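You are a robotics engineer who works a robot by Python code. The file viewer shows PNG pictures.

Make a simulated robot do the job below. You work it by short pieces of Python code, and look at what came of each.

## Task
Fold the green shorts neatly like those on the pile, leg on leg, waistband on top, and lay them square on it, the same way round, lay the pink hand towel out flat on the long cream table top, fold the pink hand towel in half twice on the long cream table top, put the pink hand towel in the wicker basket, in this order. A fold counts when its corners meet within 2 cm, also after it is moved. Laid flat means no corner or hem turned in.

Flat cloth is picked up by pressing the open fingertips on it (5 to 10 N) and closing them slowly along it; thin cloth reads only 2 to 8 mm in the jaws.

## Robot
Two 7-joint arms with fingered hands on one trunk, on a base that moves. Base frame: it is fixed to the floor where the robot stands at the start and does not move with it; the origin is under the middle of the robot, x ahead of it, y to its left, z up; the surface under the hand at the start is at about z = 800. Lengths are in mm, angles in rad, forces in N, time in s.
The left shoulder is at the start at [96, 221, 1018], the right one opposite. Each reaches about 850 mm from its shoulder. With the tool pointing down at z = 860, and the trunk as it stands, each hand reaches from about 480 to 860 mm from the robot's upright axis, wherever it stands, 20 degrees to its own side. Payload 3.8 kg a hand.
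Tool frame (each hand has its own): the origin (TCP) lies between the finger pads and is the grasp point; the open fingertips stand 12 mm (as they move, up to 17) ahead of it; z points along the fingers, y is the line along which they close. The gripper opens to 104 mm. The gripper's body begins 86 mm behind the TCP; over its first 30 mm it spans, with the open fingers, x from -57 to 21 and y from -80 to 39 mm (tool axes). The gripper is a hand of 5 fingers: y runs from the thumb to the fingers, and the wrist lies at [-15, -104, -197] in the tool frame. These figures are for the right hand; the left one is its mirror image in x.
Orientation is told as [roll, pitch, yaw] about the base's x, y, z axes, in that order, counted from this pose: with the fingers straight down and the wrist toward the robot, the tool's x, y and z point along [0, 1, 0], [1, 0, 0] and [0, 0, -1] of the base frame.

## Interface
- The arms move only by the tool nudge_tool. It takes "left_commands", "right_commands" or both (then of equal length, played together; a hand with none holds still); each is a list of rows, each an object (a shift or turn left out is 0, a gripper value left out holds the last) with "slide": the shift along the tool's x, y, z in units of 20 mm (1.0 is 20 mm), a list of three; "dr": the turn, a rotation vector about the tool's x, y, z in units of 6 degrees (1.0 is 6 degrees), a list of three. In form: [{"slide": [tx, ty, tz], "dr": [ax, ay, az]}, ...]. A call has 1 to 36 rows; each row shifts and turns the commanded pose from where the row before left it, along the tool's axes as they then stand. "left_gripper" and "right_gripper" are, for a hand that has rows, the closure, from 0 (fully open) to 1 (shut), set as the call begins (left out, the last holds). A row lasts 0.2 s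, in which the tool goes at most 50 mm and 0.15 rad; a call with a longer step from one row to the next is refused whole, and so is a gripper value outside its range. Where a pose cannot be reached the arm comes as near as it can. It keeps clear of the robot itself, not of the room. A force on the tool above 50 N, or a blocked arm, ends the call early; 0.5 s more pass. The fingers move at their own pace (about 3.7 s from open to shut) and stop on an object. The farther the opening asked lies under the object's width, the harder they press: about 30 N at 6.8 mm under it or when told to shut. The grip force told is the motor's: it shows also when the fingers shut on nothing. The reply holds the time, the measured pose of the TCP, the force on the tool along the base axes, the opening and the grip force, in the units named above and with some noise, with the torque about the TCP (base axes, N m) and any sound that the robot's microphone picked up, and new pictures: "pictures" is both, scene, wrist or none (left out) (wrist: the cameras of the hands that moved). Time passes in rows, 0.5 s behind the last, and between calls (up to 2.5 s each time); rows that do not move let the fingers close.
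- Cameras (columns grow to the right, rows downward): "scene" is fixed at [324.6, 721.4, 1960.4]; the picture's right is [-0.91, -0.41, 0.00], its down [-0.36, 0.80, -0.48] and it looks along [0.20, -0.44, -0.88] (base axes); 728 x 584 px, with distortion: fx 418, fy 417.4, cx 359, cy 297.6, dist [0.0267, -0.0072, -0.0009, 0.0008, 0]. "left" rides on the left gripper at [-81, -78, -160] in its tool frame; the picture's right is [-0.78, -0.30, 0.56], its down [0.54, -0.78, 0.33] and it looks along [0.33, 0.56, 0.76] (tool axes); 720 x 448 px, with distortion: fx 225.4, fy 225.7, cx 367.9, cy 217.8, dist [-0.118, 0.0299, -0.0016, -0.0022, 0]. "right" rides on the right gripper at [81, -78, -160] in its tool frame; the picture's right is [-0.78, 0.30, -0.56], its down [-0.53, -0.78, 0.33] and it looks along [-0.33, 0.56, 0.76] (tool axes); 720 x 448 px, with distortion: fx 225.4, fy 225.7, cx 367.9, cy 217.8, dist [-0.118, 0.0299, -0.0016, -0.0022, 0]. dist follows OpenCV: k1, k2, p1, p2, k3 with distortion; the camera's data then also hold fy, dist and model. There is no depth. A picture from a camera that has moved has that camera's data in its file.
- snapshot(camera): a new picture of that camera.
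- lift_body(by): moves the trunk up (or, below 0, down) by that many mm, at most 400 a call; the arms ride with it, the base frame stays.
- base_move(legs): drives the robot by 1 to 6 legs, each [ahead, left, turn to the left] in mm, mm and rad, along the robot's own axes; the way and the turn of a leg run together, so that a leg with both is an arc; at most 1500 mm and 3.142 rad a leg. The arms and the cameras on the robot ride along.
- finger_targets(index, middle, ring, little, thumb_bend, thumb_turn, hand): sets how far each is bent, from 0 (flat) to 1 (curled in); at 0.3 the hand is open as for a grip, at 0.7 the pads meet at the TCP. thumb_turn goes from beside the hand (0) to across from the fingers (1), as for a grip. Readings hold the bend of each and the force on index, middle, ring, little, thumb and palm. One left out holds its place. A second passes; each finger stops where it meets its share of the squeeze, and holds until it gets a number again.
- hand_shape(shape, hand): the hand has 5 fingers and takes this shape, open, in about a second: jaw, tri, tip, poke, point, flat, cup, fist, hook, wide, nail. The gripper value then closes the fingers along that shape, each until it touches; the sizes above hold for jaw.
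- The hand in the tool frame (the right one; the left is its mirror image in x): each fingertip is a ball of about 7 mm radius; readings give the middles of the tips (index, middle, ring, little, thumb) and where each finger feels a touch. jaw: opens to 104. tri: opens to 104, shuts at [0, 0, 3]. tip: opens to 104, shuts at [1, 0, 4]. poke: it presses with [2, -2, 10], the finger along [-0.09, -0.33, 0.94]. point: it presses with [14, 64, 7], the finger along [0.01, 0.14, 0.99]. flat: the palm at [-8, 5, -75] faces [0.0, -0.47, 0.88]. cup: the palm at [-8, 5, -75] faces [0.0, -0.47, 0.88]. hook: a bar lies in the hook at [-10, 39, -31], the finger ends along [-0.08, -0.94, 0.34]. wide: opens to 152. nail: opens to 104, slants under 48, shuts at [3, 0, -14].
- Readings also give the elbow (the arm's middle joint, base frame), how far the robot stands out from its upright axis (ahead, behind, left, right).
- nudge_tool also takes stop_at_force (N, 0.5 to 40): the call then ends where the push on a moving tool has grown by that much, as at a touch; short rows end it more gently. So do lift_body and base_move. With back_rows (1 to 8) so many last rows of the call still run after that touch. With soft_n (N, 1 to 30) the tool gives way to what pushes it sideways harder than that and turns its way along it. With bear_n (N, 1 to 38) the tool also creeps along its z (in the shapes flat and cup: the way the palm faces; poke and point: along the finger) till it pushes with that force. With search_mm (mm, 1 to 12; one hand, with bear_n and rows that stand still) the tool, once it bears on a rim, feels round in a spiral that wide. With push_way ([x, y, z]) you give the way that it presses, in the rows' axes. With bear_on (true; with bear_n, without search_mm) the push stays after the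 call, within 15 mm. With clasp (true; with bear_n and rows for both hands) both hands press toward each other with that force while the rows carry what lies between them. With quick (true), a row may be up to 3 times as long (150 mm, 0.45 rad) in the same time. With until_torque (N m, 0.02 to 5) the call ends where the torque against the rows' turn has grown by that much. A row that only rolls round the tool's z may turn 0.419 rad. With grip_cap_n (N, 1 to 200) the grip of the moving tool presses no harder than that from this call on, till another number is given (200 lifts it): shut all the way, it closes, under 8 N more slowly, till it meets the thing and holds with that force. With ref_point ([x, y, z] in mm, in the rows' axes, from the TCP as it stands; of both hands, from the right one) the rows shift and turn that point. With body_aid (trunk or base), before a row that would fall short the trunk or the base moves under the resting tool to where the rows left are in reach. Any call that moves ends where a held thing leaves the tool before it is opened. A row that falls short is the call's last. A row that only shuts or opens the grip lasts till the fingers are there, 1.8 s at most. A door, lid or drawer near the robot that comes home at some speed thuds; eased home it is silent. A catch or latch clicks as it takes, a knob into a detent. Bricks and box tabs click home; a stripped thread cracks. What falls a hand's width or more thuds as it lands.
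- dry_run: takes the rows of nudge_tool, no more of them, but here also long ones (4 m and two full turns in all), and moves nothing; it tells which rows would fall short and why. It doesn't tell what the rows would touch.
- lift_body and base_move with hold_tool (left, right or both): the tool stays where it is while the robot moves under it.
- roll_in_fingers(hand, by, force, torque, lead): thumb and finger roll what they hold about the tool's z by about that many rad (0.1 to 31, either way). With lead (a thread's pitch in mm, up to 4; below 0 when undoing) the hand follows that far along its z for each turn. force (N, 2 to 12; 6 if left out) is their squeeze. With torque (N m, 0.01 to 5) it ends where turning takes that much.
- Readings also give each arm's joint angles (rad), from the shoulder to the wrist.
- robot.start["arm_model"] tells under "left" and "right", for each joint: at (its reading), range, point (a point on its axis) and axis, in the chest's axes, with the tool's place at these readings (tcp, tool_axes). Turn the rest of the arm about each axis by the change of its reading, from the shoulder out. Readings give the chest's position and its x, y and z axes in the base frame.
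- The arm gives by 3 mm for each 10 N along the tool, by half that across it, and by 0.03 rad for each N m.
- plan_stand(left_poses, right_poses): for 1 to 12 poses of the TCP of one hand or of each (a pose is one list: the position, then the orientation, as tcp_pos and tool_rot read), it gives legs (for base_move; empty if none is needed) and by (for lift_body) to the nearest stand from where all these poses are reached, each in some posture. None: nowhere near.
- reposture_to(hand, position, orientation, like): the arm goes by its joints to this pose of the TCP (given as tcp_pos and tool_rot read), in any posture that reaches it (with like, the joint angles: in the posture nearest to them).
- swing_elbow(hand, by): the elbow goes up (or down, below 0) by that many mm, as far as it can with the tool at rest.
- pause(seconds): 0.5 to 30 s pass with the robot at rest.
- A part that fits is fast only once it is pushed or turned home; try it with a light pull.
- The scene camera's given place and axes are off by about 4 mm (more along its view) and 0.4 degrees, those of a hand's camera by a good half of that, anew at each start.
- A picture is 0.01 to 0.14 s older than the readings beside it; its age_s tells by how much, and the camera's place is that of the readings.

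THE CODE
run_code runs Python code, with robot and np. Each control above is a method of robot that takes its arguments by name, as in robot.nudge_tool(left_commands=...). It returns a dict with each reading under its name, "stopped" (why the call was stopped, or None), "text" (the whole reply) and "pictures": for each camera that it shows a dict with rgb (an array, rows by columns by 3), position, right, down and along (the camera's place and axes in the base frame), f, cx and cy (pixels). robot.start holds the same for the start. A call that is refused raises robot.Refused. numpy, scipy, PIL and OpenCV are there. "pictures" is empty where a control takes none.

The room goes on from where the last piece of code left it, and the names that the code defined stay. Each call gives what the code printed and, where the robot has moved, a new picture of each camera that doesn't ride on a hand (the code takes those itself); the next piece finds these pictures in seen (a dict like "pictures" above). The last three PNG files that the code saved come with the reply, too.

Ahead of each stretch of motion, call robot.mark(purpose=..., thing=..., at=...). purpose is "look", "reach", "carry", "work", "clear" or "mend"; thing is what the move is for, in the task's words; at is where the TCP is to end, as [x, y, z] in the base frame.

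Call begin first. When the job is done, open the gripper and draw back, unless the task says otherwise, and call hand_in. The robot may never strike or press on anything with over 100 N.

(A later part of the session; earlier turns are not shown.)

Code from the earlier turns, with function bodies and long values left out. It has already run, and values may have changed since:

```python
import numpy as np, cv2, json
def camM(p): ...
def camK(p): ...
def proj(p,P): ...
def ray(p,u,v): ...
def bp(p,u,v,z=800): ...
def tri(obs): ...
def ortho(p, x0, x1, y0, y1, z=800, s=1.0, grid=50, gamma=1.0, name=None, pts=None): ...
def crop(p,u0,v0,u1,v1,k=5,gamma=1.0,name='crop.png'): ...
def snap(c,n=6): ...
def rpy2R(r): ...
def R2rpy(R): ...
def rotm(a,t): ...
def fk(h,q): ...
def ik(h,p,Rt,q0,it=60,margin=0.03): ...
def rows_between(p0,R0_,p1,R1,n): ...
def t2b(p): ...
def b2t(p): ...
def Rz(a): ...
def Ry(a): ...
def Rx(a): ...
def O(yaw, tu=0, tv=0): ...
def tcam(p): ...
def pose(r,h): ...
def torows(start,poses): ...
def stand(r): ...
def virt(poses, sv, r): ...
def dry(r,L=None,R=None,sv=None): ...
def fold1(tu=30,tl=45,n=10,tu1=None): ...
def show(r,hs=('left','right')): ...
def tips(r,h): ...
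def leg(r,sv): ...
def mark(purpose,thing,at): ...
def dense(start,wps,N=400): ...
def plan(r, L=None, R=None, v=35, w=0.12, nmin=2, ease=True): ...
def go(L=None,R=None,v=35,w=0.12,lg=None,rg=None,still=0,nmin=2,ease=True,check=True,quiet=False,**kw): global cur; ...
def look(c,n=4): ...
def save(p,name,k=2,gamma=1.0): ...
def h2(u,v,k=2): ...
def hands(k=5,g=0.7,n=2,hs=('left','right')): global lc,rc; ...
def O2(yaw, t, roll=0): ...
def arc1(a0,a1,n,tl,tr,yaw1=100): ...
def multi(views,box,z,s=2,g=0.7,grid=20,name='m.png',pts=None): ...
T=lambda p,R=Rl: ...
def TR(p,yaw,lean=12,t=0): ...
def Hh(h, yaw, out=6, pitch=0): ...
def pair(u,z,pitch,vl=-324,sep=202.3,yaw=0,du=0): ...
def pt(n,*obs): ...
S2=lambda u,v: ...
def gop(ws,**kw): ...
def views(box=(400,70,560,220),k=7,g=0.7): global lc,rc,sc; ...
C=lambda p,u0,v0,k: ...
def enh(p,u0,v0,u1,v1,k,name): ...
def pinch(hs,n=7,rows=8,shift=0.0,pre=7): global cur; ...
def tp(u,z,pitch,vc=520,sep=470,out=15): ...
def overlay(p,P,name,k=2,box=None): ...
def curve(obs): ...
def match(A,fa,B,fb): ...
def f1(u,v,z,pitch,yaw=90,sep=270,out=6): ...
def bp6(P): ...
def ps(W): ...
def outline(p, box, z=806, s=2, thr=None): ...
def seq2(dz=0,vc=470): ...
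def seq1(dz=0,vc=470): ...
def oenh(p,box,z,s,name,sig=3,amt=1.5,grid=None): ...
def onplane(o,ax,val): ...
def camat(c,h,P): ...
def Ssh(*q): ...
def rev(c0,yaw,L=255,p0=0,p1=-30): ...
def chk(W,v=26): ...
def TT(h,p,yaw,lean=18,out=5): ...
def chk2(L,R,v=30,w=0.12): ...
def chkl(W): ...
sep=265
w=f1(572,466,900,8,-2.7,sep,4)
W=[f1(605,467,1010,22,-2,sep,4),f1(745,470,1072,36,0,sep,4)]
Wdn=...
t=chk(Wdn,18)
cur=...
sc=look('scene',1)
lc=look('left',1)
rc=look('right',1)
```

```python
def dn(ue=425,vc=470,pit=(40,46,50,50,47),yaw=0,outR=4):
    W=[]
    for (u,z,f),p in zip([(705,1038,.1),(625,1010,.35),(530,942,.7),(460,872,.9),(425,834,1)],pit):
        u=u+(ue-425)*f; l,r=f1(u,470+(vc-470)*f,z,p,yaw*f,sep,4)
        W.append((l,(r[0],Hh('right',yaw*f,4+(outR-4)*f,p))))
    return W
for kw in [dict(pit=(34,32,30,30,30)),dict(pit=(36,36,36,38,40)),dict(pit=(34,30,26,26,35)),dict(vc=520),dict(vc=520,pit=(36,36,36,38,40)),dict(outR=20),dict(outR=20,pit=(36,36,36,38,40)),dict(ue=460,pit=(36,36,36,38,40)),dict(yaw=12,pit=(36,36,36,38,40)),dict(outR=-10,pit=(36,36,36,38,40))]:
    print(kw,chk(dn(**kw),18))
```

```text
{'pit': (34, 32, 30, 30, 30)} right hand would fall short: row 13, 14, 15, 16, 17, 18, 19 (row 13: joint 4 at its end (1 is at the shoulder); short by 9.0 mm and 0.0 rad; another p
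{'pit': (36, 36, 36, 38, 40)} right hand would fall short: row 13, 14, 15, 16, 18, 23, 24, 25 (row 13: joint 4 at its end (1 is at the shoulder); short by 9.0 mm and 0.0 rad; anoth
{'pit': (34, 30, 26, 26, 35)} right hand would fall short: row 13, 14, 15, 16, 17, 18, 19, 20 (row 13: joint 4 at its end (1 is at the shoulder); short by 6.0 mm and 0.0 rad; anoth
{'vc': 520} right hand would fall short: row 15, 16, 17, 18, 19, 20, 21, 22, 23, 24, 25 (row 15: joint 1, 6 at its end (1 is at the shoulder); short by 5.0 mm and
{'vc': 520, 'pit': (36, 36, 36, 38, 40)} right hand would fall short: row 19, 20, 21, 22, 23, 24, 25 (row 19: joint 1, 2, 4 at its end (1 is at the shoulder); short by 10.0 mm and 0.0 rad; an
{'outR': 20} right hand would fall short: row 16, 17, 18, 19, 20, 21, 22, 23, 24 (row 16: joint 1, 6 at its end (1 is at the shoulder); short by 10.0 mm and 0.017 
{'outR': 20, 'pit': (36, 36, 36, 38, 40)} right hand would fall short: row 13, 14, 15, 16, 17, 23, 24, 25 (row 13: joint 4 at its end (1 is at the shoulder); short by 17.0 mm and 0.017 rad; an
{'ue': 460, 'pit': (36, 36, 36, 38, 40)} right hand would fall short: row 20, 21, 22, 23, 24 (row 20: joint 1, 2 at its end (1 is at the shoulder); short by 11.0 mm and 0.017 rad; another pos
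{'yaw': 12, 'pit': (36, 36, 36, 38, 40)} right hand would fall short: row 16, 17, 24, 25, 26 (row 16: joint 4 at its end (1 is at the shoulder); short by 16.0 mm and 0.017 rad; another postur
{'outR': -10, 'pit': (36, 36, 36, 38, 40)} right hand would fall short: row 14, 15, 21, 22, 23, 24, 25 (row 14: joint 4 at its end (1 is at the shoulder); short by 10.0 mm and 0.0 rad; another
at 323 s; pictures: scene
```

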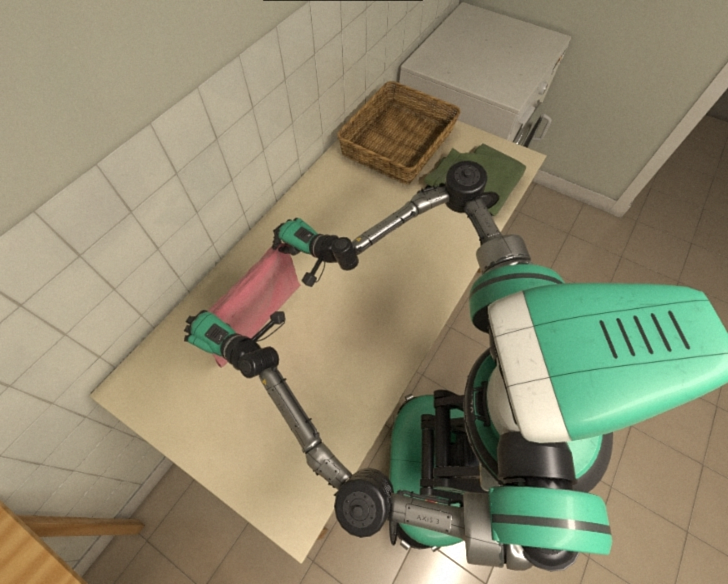

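```python
for kw in [dict(ue=480,pit=(36,36,36,38,40)),dict(ue=460,pit=(36,34,32,32,33)),dict(ue=470,pit=(36,34,32,32,35)),dict(ue=450,pit=(36,34,32,30,30)),dict(ue=470,vc=450,pit=(36,34,34,35,37)),dict(ue=480,vc=450,pit=(36,34,34,35,40)),dict(ue=460,vc=490,pit=(36,34,32,32,33)),dict(ue=460,outR=15,pit=(36,34,32,32,36)),dict(ue=500,pit=(36,36,36,38,42))]:
    print(kw,chk(dn(**kw),18))
print(robot.plan_stand.__doc__)
```

```text
{'ue': 480, 'pit': (36, 36, 36, 38, 40)} right hand would fall short: row 20, 21, 22, 23 (row 20: joint 1, 2 at its end (1 is at the shoulder); short by 19.0 mm and 0.017 rad; another posture
{'ue': 460, 'pit': (36, 34, 32, 32, 33)} right hand would fall short: row 21, 22, 23, 24 (row 21: joint 1, 2, 4 at its end (1 is at the shoulder); short by 7.0 mm and 0.0 rad; another posture
{'ue': 470, 'pit': (36, 34, 32, 32, 35)} right hand would fall short: row 21, 22, 23 (row 21: joint 1, 2 at its end (1 is at the shoulder); short by 20.0 mm and 0.017 rad; another posture of 
{'ue': 450, 'pit': (36, 34, 32, 30, 30)} right hand would fall short: row 15, 16, 23, 24 (row 15: joint 4 at its end (1 is at the shoulder); short by 18.0 mm and 0.0 rad; another posture of t
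{'ue': 470, 'vc': 450, 'pit': (36, 34, 34, 35, 37)} right hand would fall short: row 20, 21, 22, 23 (row 20: joint 1, 2 at its end (1 is at the shoulder); short by 7.0 mm and 0.0 rad; another posture of
{'ue': 480, 'vc': 450, 'pit': (36, 34, 34, 35, 40)} right hand would fall short: row 20, 21, 22, 23 (row 20: joint 1, 2 at its end (1 is at the shoulder); short by 4.0 mm and 0.0 rad; another posture of
{'ue': 460, 'vc': 490, 'pit': (36, 34, 32, 32, 33)} right hand would fall short: row 21, 22, 23, 24 (row 21: joint 1, 2 at its end (1 is at the shoulder); short by 14.0 mm and 0.0 rad; another posture o
{'ue': 460, 'outR': 15, 'pit': (36, 34, 32, 32, 36)} right hand would fall short: row 15, 22, 23, 24 (row 15: joint 4 at its end (1 is at the shoulder); short by 8.0 mm and 0.0 rad; another posture of th
{'ue': 500, 'pit': (36, 36, 36, 38, 42)} right hand would fall short: row 19, 20, 21, 22 (row 19: joint 1, 2 at its end (1 is at the shoulder); short by 10.0 mm and 0.017 rad; another posture
None
at 323 s; pictures: scene
```

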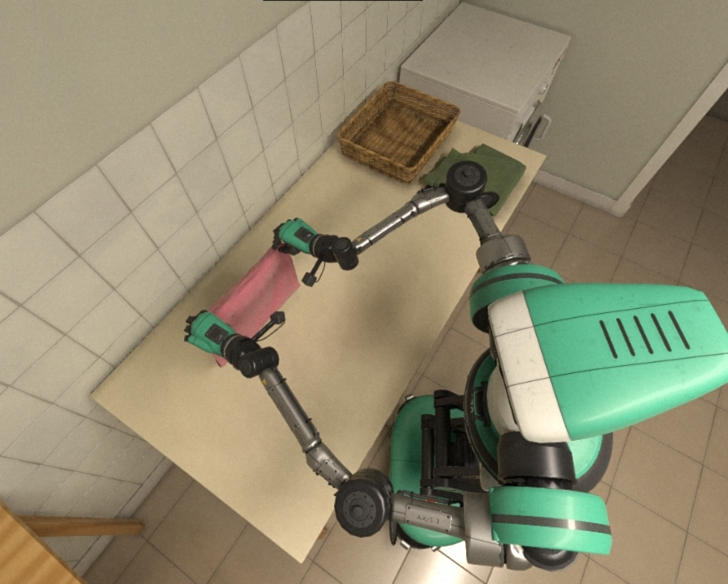

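```python
def dn2(ue,vcs,pit,outR=4):
    W=[]
    for (u,z,f),vc,p in zip([(705,1038,.1),(625,1010,.35),(530,942,.7),(460,872,.9),(425,834,1)],vcs,pit):
        l,r=f1(u+(ue-425)*f,vc,z,p,0,sep,4); W.append((l,(r[0],Hh('right',0,4+(outR-4)*min(1,2*f),p))))
    return W
for vcs in [(440,410,400,400,400),(420,380,370,380,400),(450,430,420,420,420)]:
  for ue,pit,o in [(440,(40,46,50,50,47),4),(460,(36,36,38,40,42),4),(460,(36,38,42,44,44),15)]:
    print(vcs,ue,pit,o,chk(dn2(ue,vcs,pit,o),18)[:130])
```

```text
(440, 410, 400, 400, 400) 440 (40, 46, 50, 50, 47) 4 every row is in reach
(440, 410, 400, 400, 400) 460 (36, 36, 38, 40, 42) 4 right hand would fall short: row 13, 14, 15, 16 (row 13: joint 4 at its end (1 is at the shoulder); short by 14.0 mm and 0.0 rad; 
(440, 410, 400, 400, 400) 460 (36, 38, 42, 44, 44) 15 right hand would fall short: row 14 (row 14: joint 4 at its end (1 is at the shoulder); short by 10.0 mm and 0.0 rad; another post
(420, 380, 370, 380, 400) 440 (40, 46, 50, 50, 47) 4 every row is in reach
(420, 380, 370, 380, 400) 460 (36, 36, 38, 40, 42) 4 right hand would fall short: row 14, 15, 16, 17, 19 (row 14: joint 4 at its end (1 is at the shoulder); short by 10.0 mm and 0.0 r
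(420, 380, 370, 380, 400) 460 (36, 38, 42, 44, 44) 15 right hand would fall short: row 15 (row 15: joint 4 at its end (1 is at the shoulder); short by 9.0 mm and 0.0 rad; another postu
(450, 430, 420, 420, 420) 440 (40, 46, 50, 50, 47) 4 right hand would fall short: row 18, 19, 20, 21, 22, 23, 24 (row 18: joint 1, 4, 6 at its end (1 is at the shoulder); short by 13.
(450, 430, 420, 420, 420) 460 (36, 36, 38, 40, 42) 4 right hand would fall short: row 13, 14, 15 (row 13: joint 4 at its end (1 is at the shoulder); short by 8.0 mm and 0.0 rad; anoth
(450, 430, 420, 420, 420) 460 (36, 38, 42, 44, 44) 15 every row is in reach
at 323 s; pictures: scene
```

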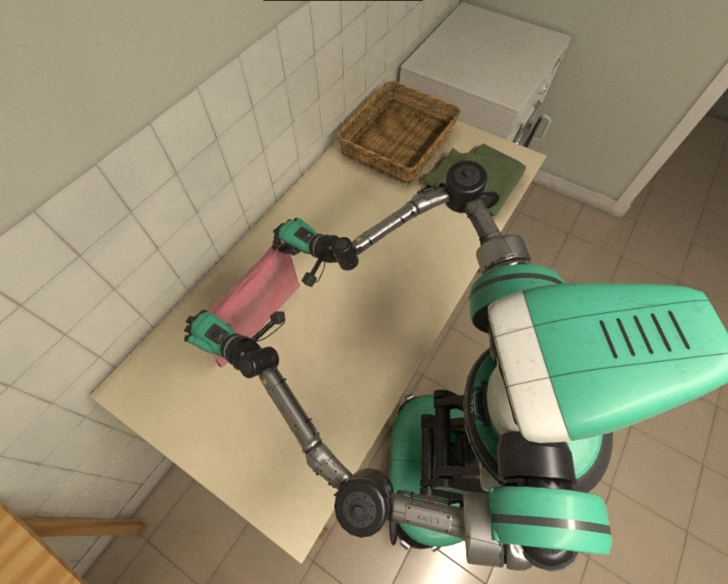

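```python
W=[f1(u,vc,z,p,0,sep,4) for u,vc,z,p in [(740,425,1068,38),(705,402,1040,40),(630,400,1010,46),(540,400,942,50),(473,400,872,50),(438,400,834,47)]]
t=chk(W,18); print(t)
mark('carry','pink hand towel',(438,268,834))
go(L=[w[0] for w in W],R=[w[1] for w in W],v=18,still=2)
print(cur['right_joint angles'])
sc=look('scene',10); lc=look('left',3); rc=look('right',3)
oenh(sc,(370,720,200,610),811,3,'s.png',sig=6,amt=2,grid=20)
enh(lc,340,110,720,320,4,'l.png'); enh(rc,0,110,400,320,4,'r.png')
```

```text
every row is in reach
t 329.1 stopped None stand [ 33.5 401.7  27.7] chest z 1193.1
  left p [437.  531.9 834.8] z [ 0.73 -0.05 -0.68] y [0.69 0.05 0.73] F [-0.2 -0.  -0.4] w 1.6 g 30.2 ff [0.0, 0.0, 0.1, 0.1, 0.0, 0.1] elb [ -0. 786. 955.]
  right p [437.  266.9 835. ] z [ 0.73  0.04 -0.68] y [ 0.68 -0.05  0.73] F [0.  0.4 0.6] w 0.0 g 30.5 ff [0.1, 0.1, 0.0, 0.0, 0.1, 0.1] elb [ 178.  -38. 1050.]
  > left_mean force: [-0.12, 0.04, -0.56]
  > right_mean force: [0.08, 0.63, 0.44]
  > left joints allow a turn about the tool's z of: [5.585, -1.745]
  > right joints allow a turn about the tool's z of: [2.094, -1.92]
[-0.731, 0.963, -0.464, 2.325, -1.346, -1.401, 2.039]
at 329 s; pictures: scene, s.png, l.png, r.png
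```

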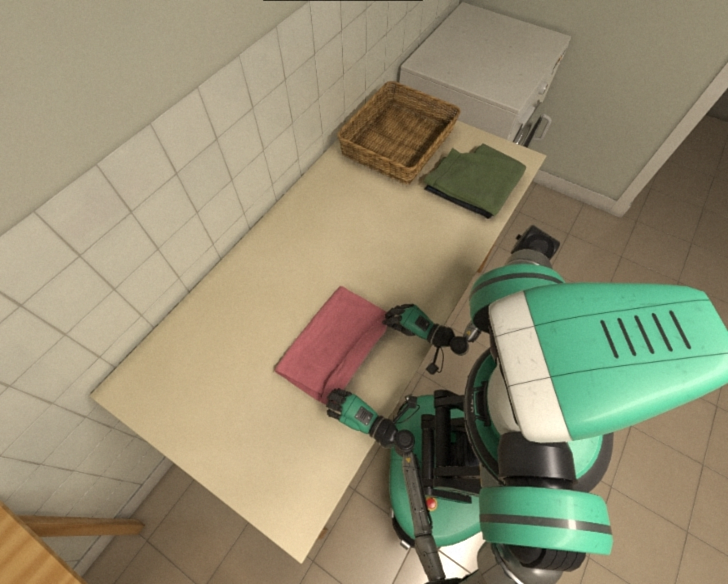

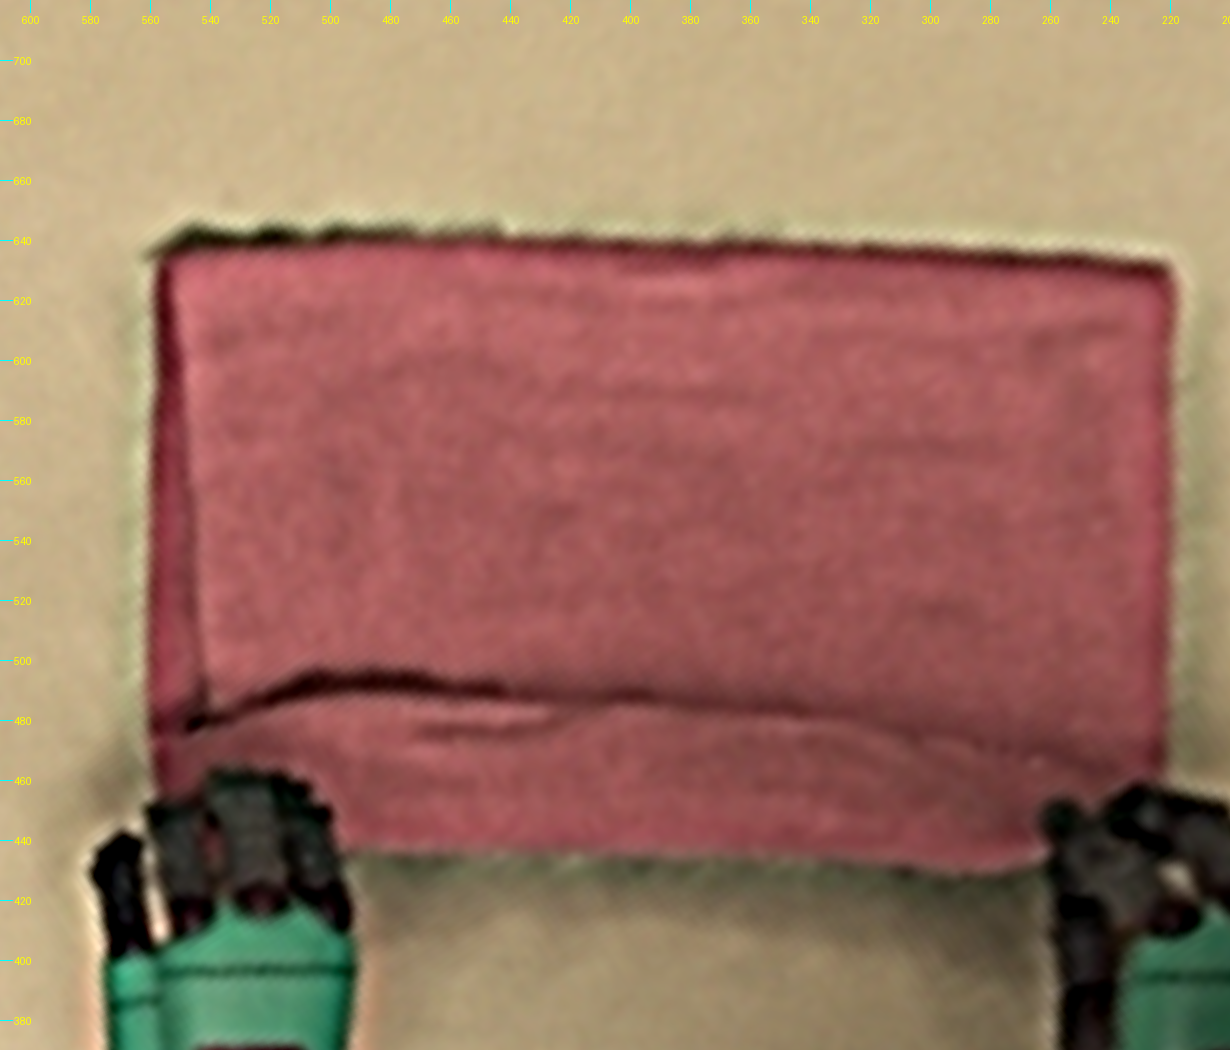

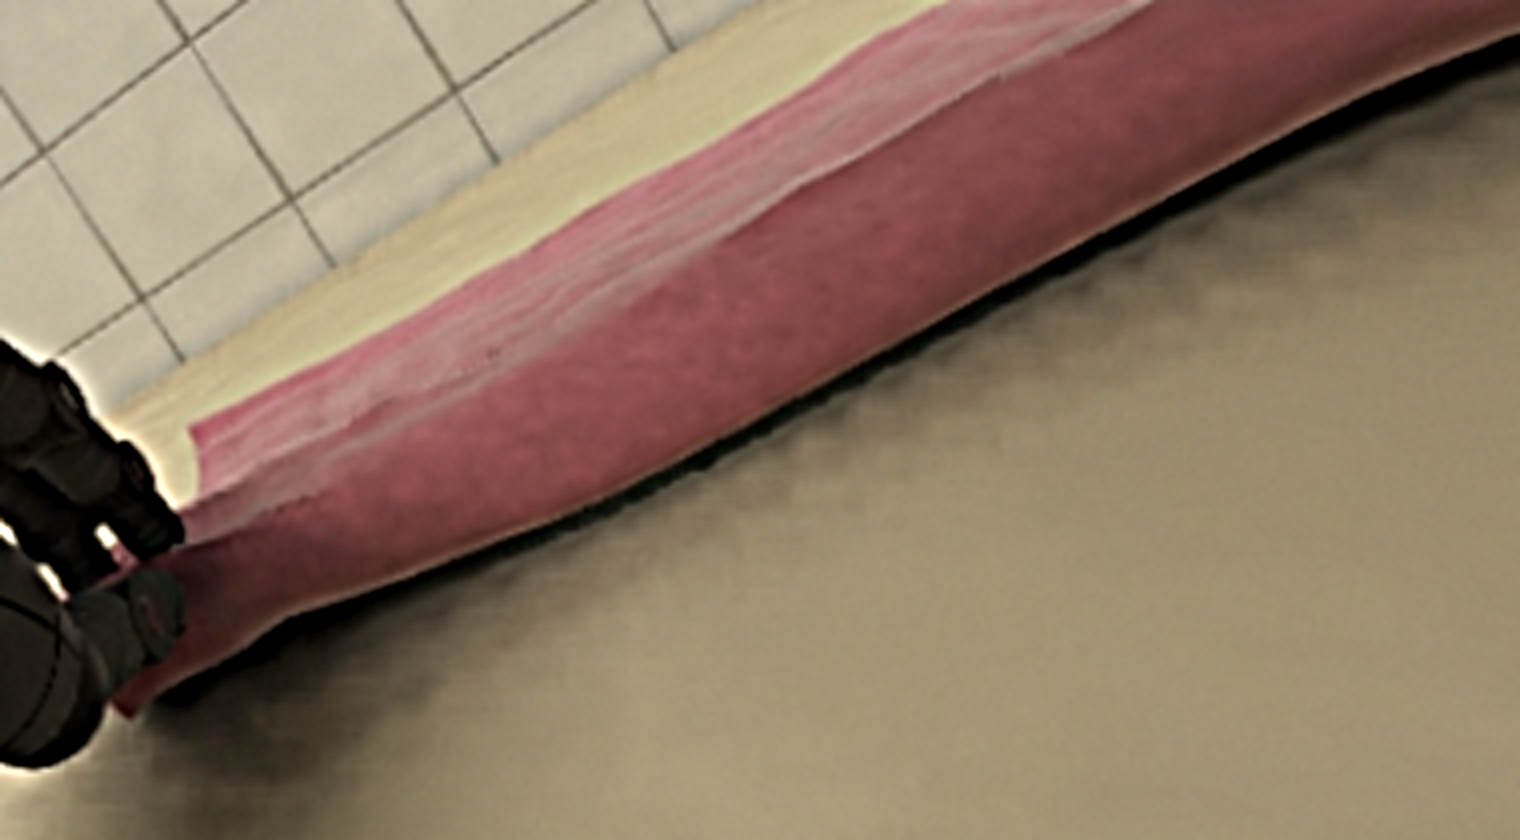

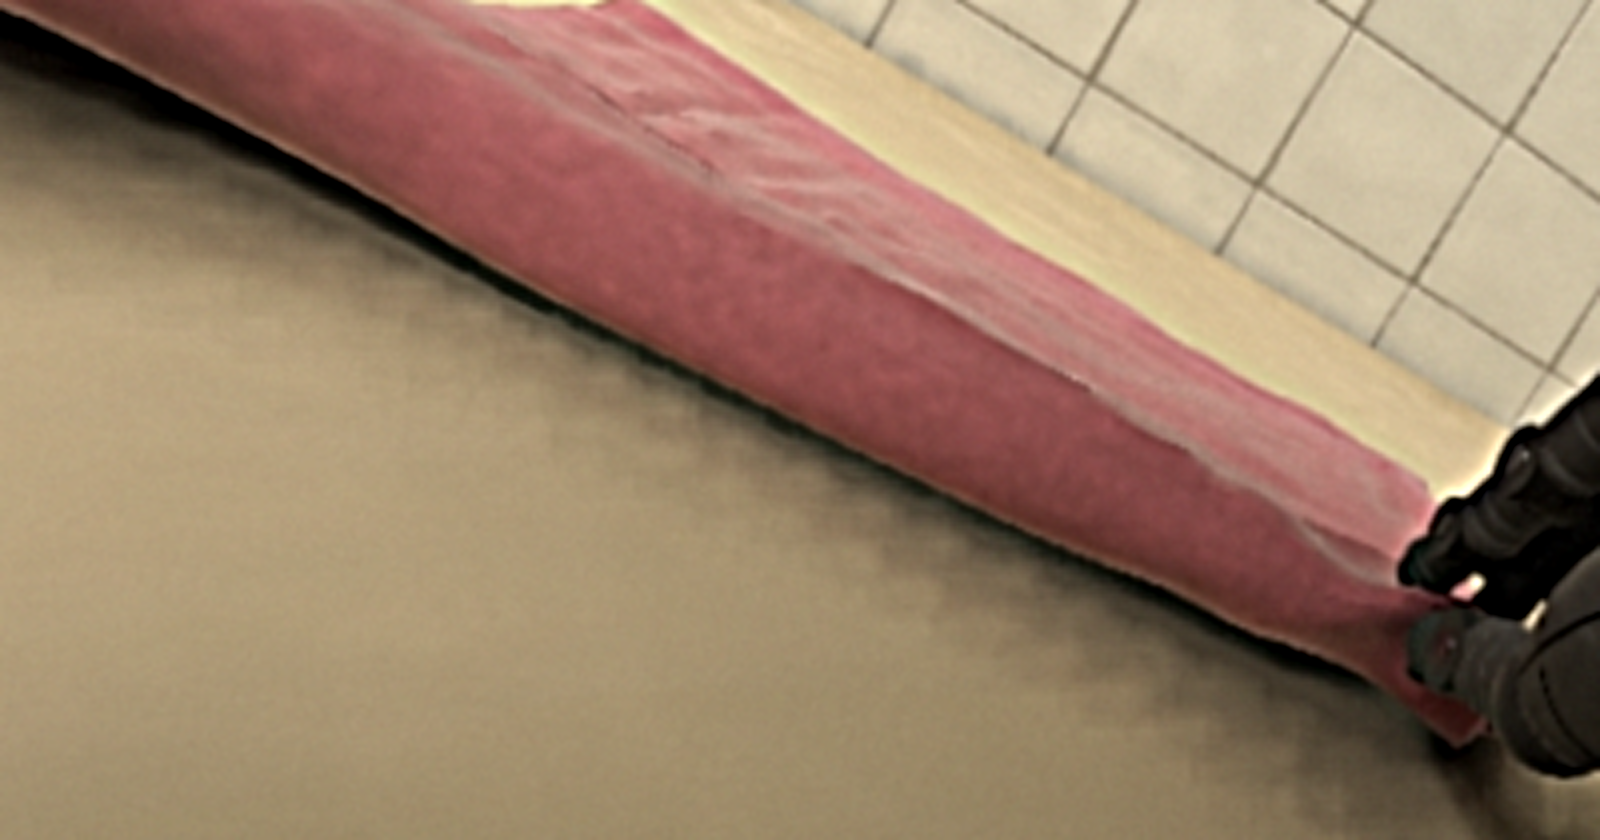

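```python
mark('work','pink hand towel',(432,262,832))
w=f1(432,400,832,47,0,276,4)
go(L=[w[0]],R=[w[1]],v=4,nmin=3,still=2)
mark('clear','pink hand towel',(405,258,836))
pl,Rl=pose(cur,'left'); pr,Rr=pose(cur,'right')
fr=[0,0,0,0,0,0.1,0.3,0.55,0.8,0.95,1.0]
PL=[(pl+np.array([-26,3,3])*f+[0,0,1],Rl) for f in fr]; PR=[(pr+np.array([-26,-3,3])*f+[0,0,1],Rr) for f in fr]
a=dict(left_commands=torows((pl,Rl),PL),right_commands=torows((pr,Rr),PR))
t=robot.dry_run(**a)['text']; print(t[:60])
if 'short' not in t:
    cur=robot.nudge_tool(**a,left_gripper=0.6,right_gripper=0.6); show(cur)
sc=look('scene',10); lc=look('left',3); rc=look('right',3)
oenh(sc,(340,690,190,610),811,3,'s.png',sig=6,amt=2,grid=20)
enh(lc,340,110,720,340,4,'l.png'); enh(rc,0,110,400,340,4,'r.png')
```

```text
t 330.7 stopped None stand [ 33.5 401.7  27.7] chest z 1193.1
  left p [431.9 537.3 831.9] z [ 0.73 -0.05 -0.68] y [0.68 0.05 0.73] F [-0.4 -2.8 -0.6] w 1.6 g 30.3 ff [0.0, 0.0, 0.0, 0.0, 0.0, 0.0] elb [ -7. 789. 957.]
  right p [432.  262.2 832.5] z [ 0.73  0.05 -0.68] y [ 0.68 -0.05  0.73] F [0.3 3.2 0.5] w 0.0 g 30.2 ff [0.0, 0.0, 0.0, 0.1, 0.0, 0.0] elb [ 179.  -40. 1056.]
  > left_mean force: [-0.6, -2.33, -0.6]
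  > right_mean force: [0.86, 3.05, 0.63]
  > left joints allow a turn about the tool's z of: [5.411, -1.92]
  > right joints allow a turn about the tool's z of: [2.269, -2.094]
every row is in reach
left fingertips at the last pose, as n
t 334.2 stopped None stand [ 33.5 401.7  27.7] chest z 1192.8
  left p [406.2 541.4 836.1] z [ 0.73 -0.05 -0.68] y [0.68 0.05 0.73] F [-0.2  0.1 -0.3] w 42.1 g 0.0 ff [0.1, 0.0, 0.0, 0.1, 0.1, 0.0] elb [-24. 800. 964.]
  right p [405.4 259.2 836.4] z [ 0.73  0.05 -0.68] y [ 0.68 -0.04  0.73] F [-0.3 -0.  -0.2] w 41.7 g 0.0 ff [0.0, 0.0, 0.0, 0.0, 0.0, 0.0] elb [ 170.  -44. 1062.]
  > left joints allow a turn about the tool's z of: [2.443, -1.92]
  > right joints allow a turn about the tool's z of: [2.094, -1.571]
at 334 s; pictures: scene, s.png, l.png, r.png
```

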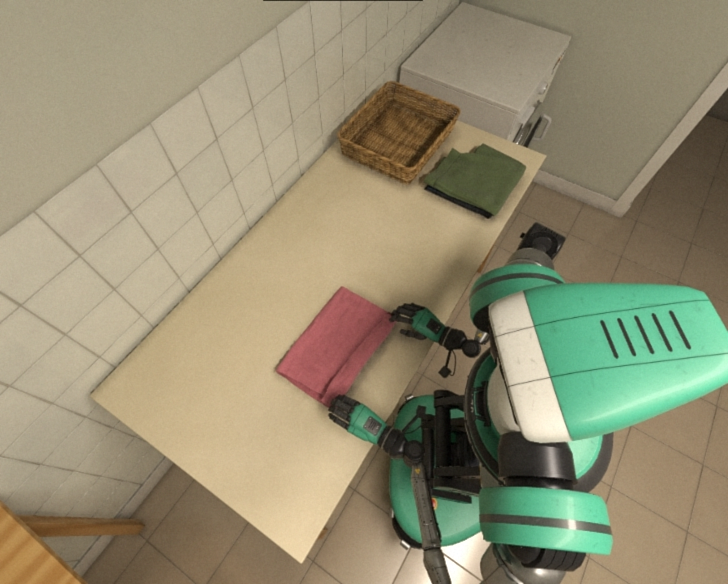

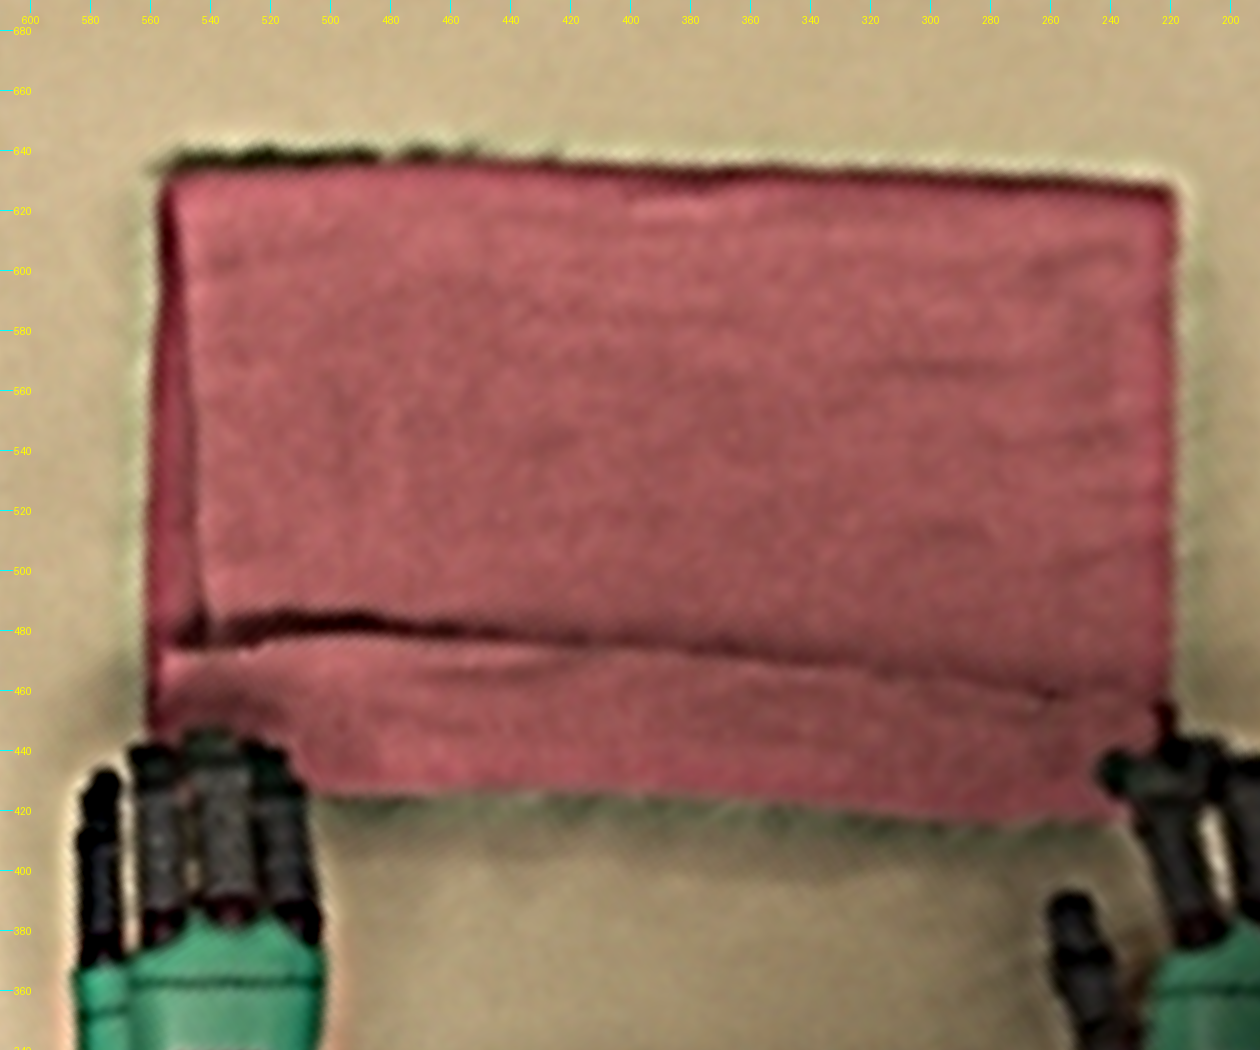

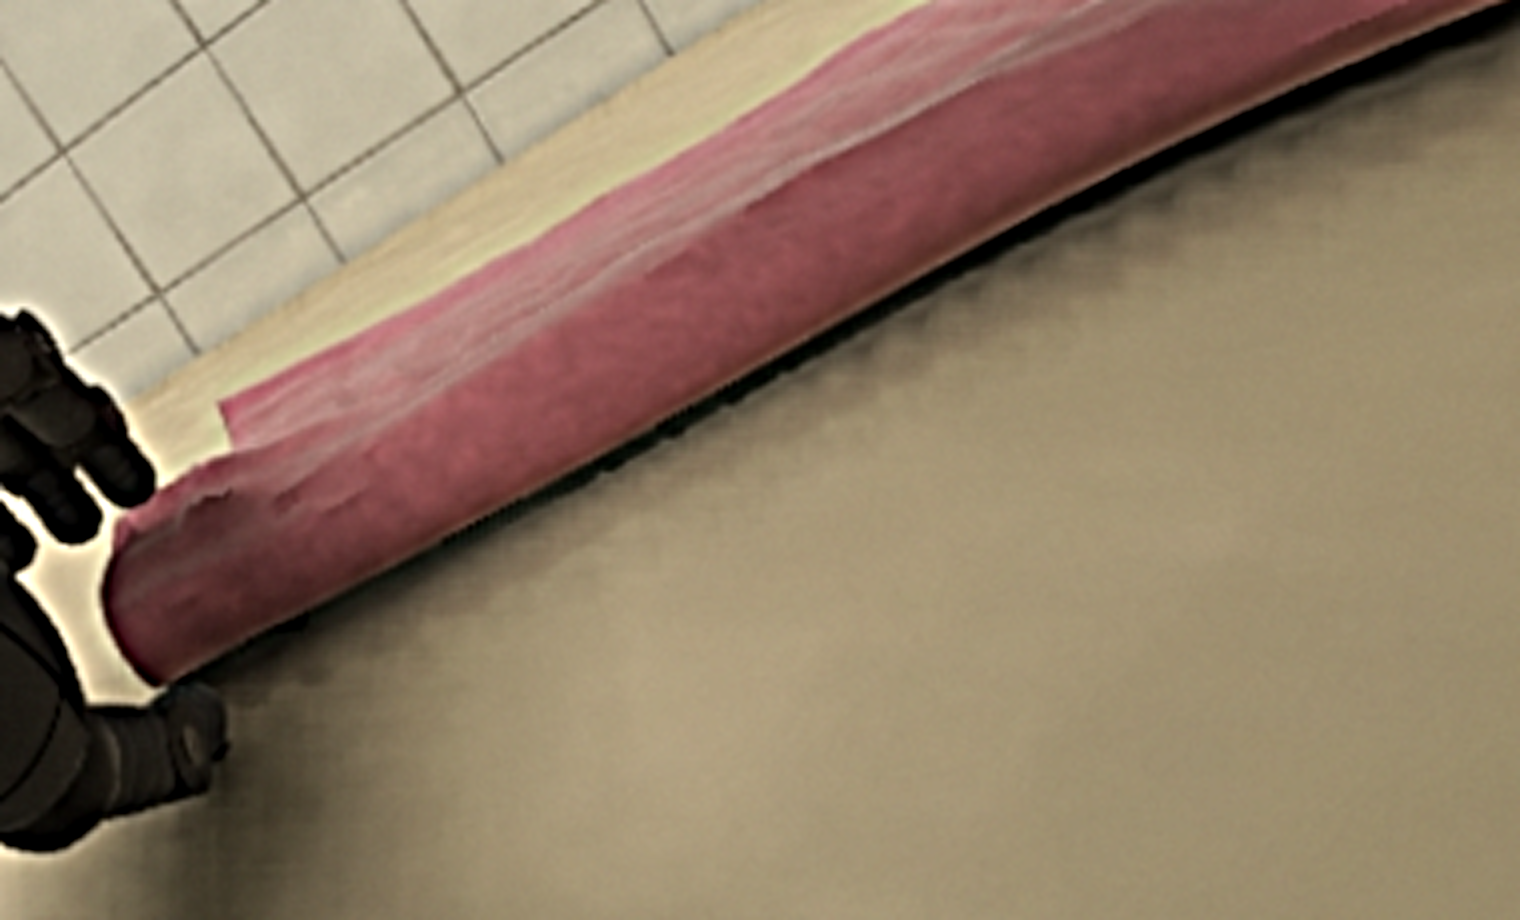

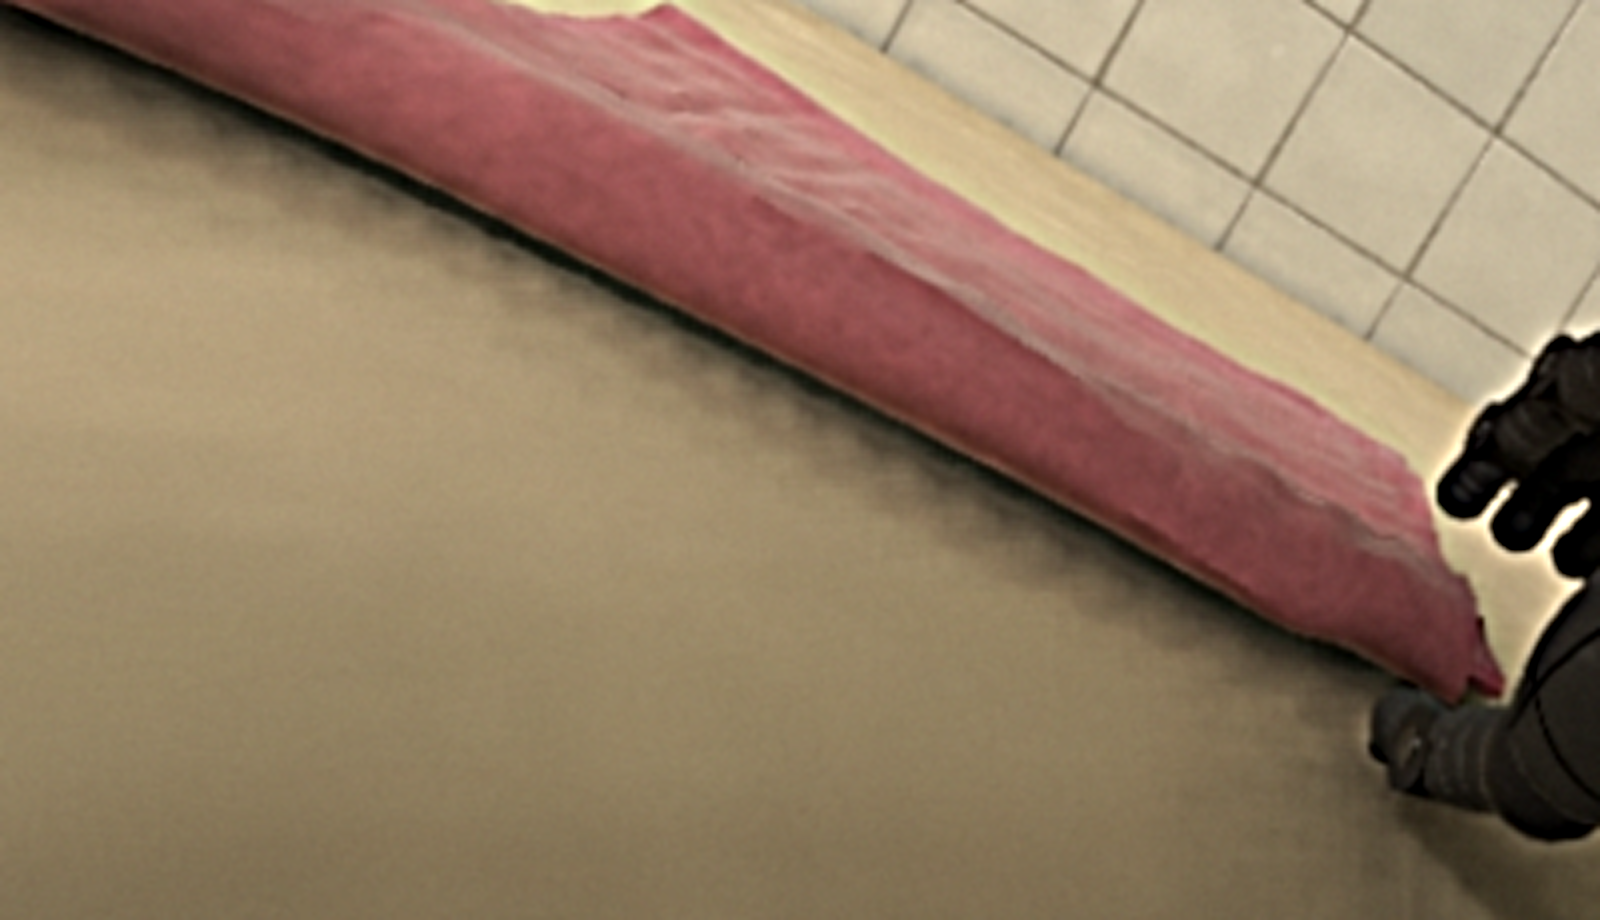

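```python
TH=np.array([0,-28.8,2.8])
print(cur['left_fingertips'][4],cur['right_fingertips'][4])
def TP(u,vl,vr,z,p,du=-10,out=10): return TT('left',(u,vl,z),0,p,out),TT('right',(u+du,vr,z),0,p,out)
A=[TP(420,520,262,852,42),TP(478,486,266,848,32),TP(496,480,268,820,26)]
B=[TP(450,493,281,819.5,28),TP(405,507,295,820,36),TP(362,520,308,821,44),TP(345,525,313,840,46)]
print(chk(A,22)); print(chkl(A+B))
mark('reach','pink hand towel',A[-1][1][0])
go(L=[w[0] for w in A],R=[w[1] for w in A],v=20,still=1)
print(tips(cur,'left')[4].round(1),tips(cur,'right')[4].round(1)); print(chk(B,12))
sc=look('scene',4); lc=look('left',3); rc=look('right',3)
oenh(sc,(340,690,190,610),811,3,'s.png',sig=6,amt=2,grid=20)
crop(lc,320,180,620,400,4,0.8,'l.png'); crop(rc,120,180,420,400,4,0.8,'r.png')
```

```text
[-0.5, -29.0, 3.5] [0.1, -28.7, 3.4]
right hand would fall short: row 4 (row 4: joint 4 at its end (1 is at the shoulder); short by 6.0 mm and 0.017 rad; another posture of the arm reache
right hand would fall short: row 2, 7 (row 2: joint 4 at its end (1 is at the shoulder); short by 61.0 mm and 0.175 rad; the last pose is in reach with the trunk moved by 100.0 mm; with body_aid the robot looks for a place from which the rows are in reach)
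Traceback (most recent call last):
  File "code121", line 8, in <module>
    go(L=[w[0] for w in A],R=[w[1] for w in A],v=20,still=1)
    ~~^^^^^^^^^^^^^^^^^^^^^^^^^^^^^^^^^^^^^^^^^^^^^^^^^^^^^^
  File "code8", line 49, in go
    if 'fall short' in t: raise Exception(t)
                          ^^^^^^^^^^^^^^^^^^
Exception: right hand would fall short: row 5 (row 5: joint 4 at its end (1 is at the shoulder); short by 14.0 mm and 0.052 rad; another posture of the arm reaches the last pose; with body_aid the robot looks for a place from which the rows are in reach)
left fingertips at the last pose, as now bent (base frame): [[611.0, 393.0, 844.0], [614.0, 409.0, 841.0], [615.0, 427.0, 842.0], [614.0, 443.0, 851.0], [560.0, 402.0, 820.0]]
right fingertips at the last pose, as now bent (base frame): [[571.0, 189.0, 844.0], [569.0, 172.0, 841.0], [565.0, 156.0, 842.0], [559.0, 140.0, 851.0], [520.0, 195.0, 819.0]]
at 334 s; pictures: scene
```

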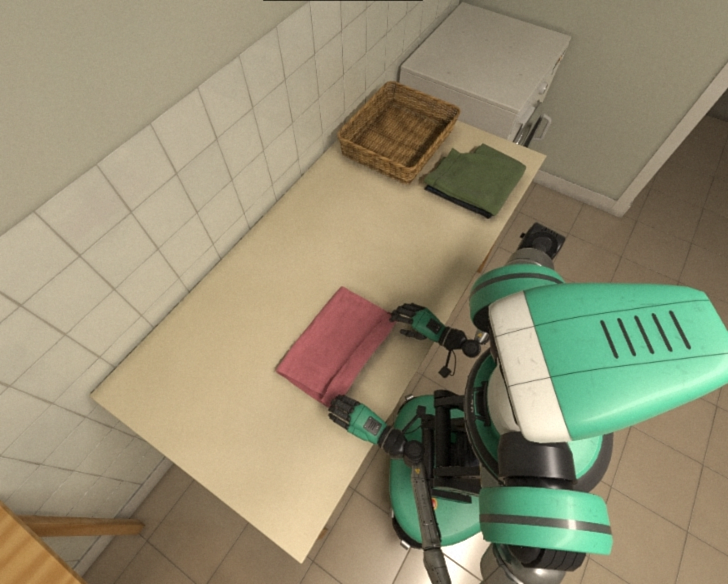

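```python
sv=(22,285,28)
def seq2(uc=503,vc=395):
    return [f1(uc,vc,880,0,90,205),f1(uc,vc,816,0,90,205),f1(uc+10,vc,1000,8,88,205),f1(590,vc-10,1005,20,45,205),f1(660,vc-30,1000,32,0,205),f1(560,vc-30,925,42,0,205),f1(450,vc-30,838,47,0,205)]
W=A+B; print(dry(cur,[w[0] for w in W],[w[1] for w in W],sv)[:400])
W=seq2(); print(dry(cur,[w[0] for w in W],[w[1] for w in W],sv)[:400])
mark('reach','pink hand towel',A[-1][1][0])
cur=robot.base_move(legs=[leg(cur,sv)],hold_tool='both'); show(cur)
print(chk(A,20)); print(chkl(A+B))
```

```text
every row is in reach
every row is in reach
t 337.4 stopped None stand [ 20.7 279.9  27.8] chest z 1193.0
  left p [406.4 541.7 836. ] z [ 0.73 -0.05 -0.68] y [0.68 0.05 0.73] F [-0.4  0.4 -0.3] w 42.1 g 0.1 ff [0.0, 0.0, 0.0, 0.0, 0.0, 0.1] elb [ -64.  730. 1015.]
  right p [405.4 259.5 835.9] z [ 0.73  0.05 -0.68] y [ 0.68 -0.05  0.73] F [-0.   0.2  0.1] w 41.7 g 0.0 ff [0.0, 0.0, 0.0, 0.0, 0.1, 0.0] elb [127. -76. 960.]
every row is in reach
every row is in reach
at 337 s; pictures: scene
```

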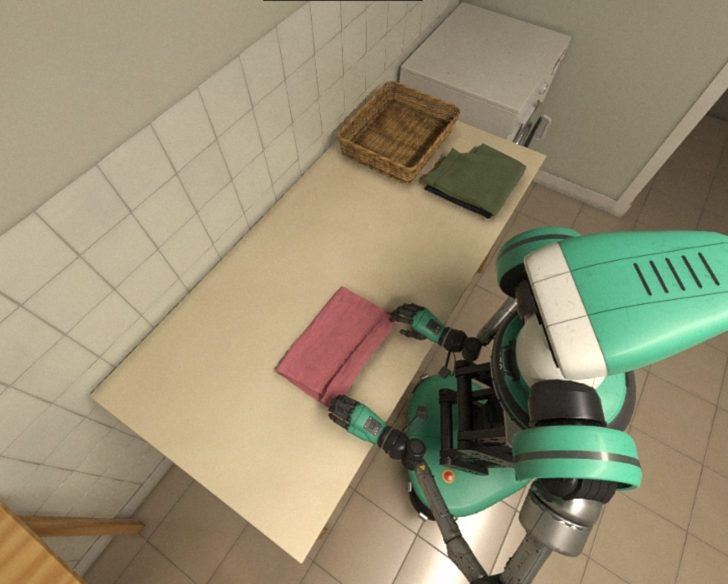

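```python
go(L=[w[0] for w in A],R=[w[1] for w in A],v=20)
print(tips(cur,'left')[4].round(1),tips(cur,'right')[4].round(1))
mark('work','pink hand towel',B[-1][1][0])
w=TP(440,496,284,819.5,29)
go(L=[w[0]],R=[w[1]],v=10,still=1)
print(tips(cur,'left')[4].round(1),tips(cur,'right')[4].round(1))
sc=look('scene',6); lc=look('left',3); rc=look('right',3)
oenh(sc,(340,690,190,610),811,3,'s.png',sig=6,amt=2,grid=20)
crop(lc,320,130,720,400,4,0.8,'l.png'); crop(rc,0,130,420,400,4,0.8,'r.png')
```

```text
t 340.0 stopped None stand [ 20.6 279.9  27.8] chest z 1193.2
  left p [520.4 481.9 834.9] z [ 0.44 -0.15 -0.88] y [0.9  0.08 0.43] F [-0.1  0.6 -0.3] w 42.1 g 0.1 ff [0.0, 0.0, 0.1, 0.2, 0.1, 0.0] elb [  81.  708. 1035.]
  right p [510.9 265.  834.8] z [ 0.44  0.15 -0.89] y [ 0.9  -0.07  0.43] F [-0.3  0.3  0.2] w 41.7 g 0.0 ff [0.0, 0.0, 0.1, 0.1, 0.0, 0.0] elb [190. -70. 956.]
  > left joints allow a turn about the tool's z of: [5.76, -2.967]
  > right joints allow a turn about the tool's z of: [1.396, -1.396]
[495.9 478.6 819.3] [486.6 267.7 819.4]
t 342.6 stopped None stand [ 20.6 279.9  27.8] chest z 1193.1
  left p [464.3 498.5 835.7] z [ 0.48 -0.15 -0.86] y [0.88 0.08 0.48] F [-0.4  0.2 -0.4] w 42.1 g 0.0 ff [0.0, 0.0, 0.0, 0.0, 0.0, 0.1] elb [  24.  731. 1031.]
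  right p [454.  281.4 835.7] z [ 0.48  0.16 -0.86] y [ 0.88 -0.09  0.47] F [0.2 0.1 0.3] w 41.7 g 0.0 ff [0.0, 0.0, 0.1, 0.0, 0.1, 0.0] elb [154. -64. 949.]
  > left joints allow a turn about the tool's z of: [5.585, -2.618]
  > right joints allow a turn about the tool's z of: [1.047, -1.571]
[440.6 495.2 818.9] [431.1 284.8 820.1]
at 343 s; pictures: scene, s.png, l.png, r.png
```

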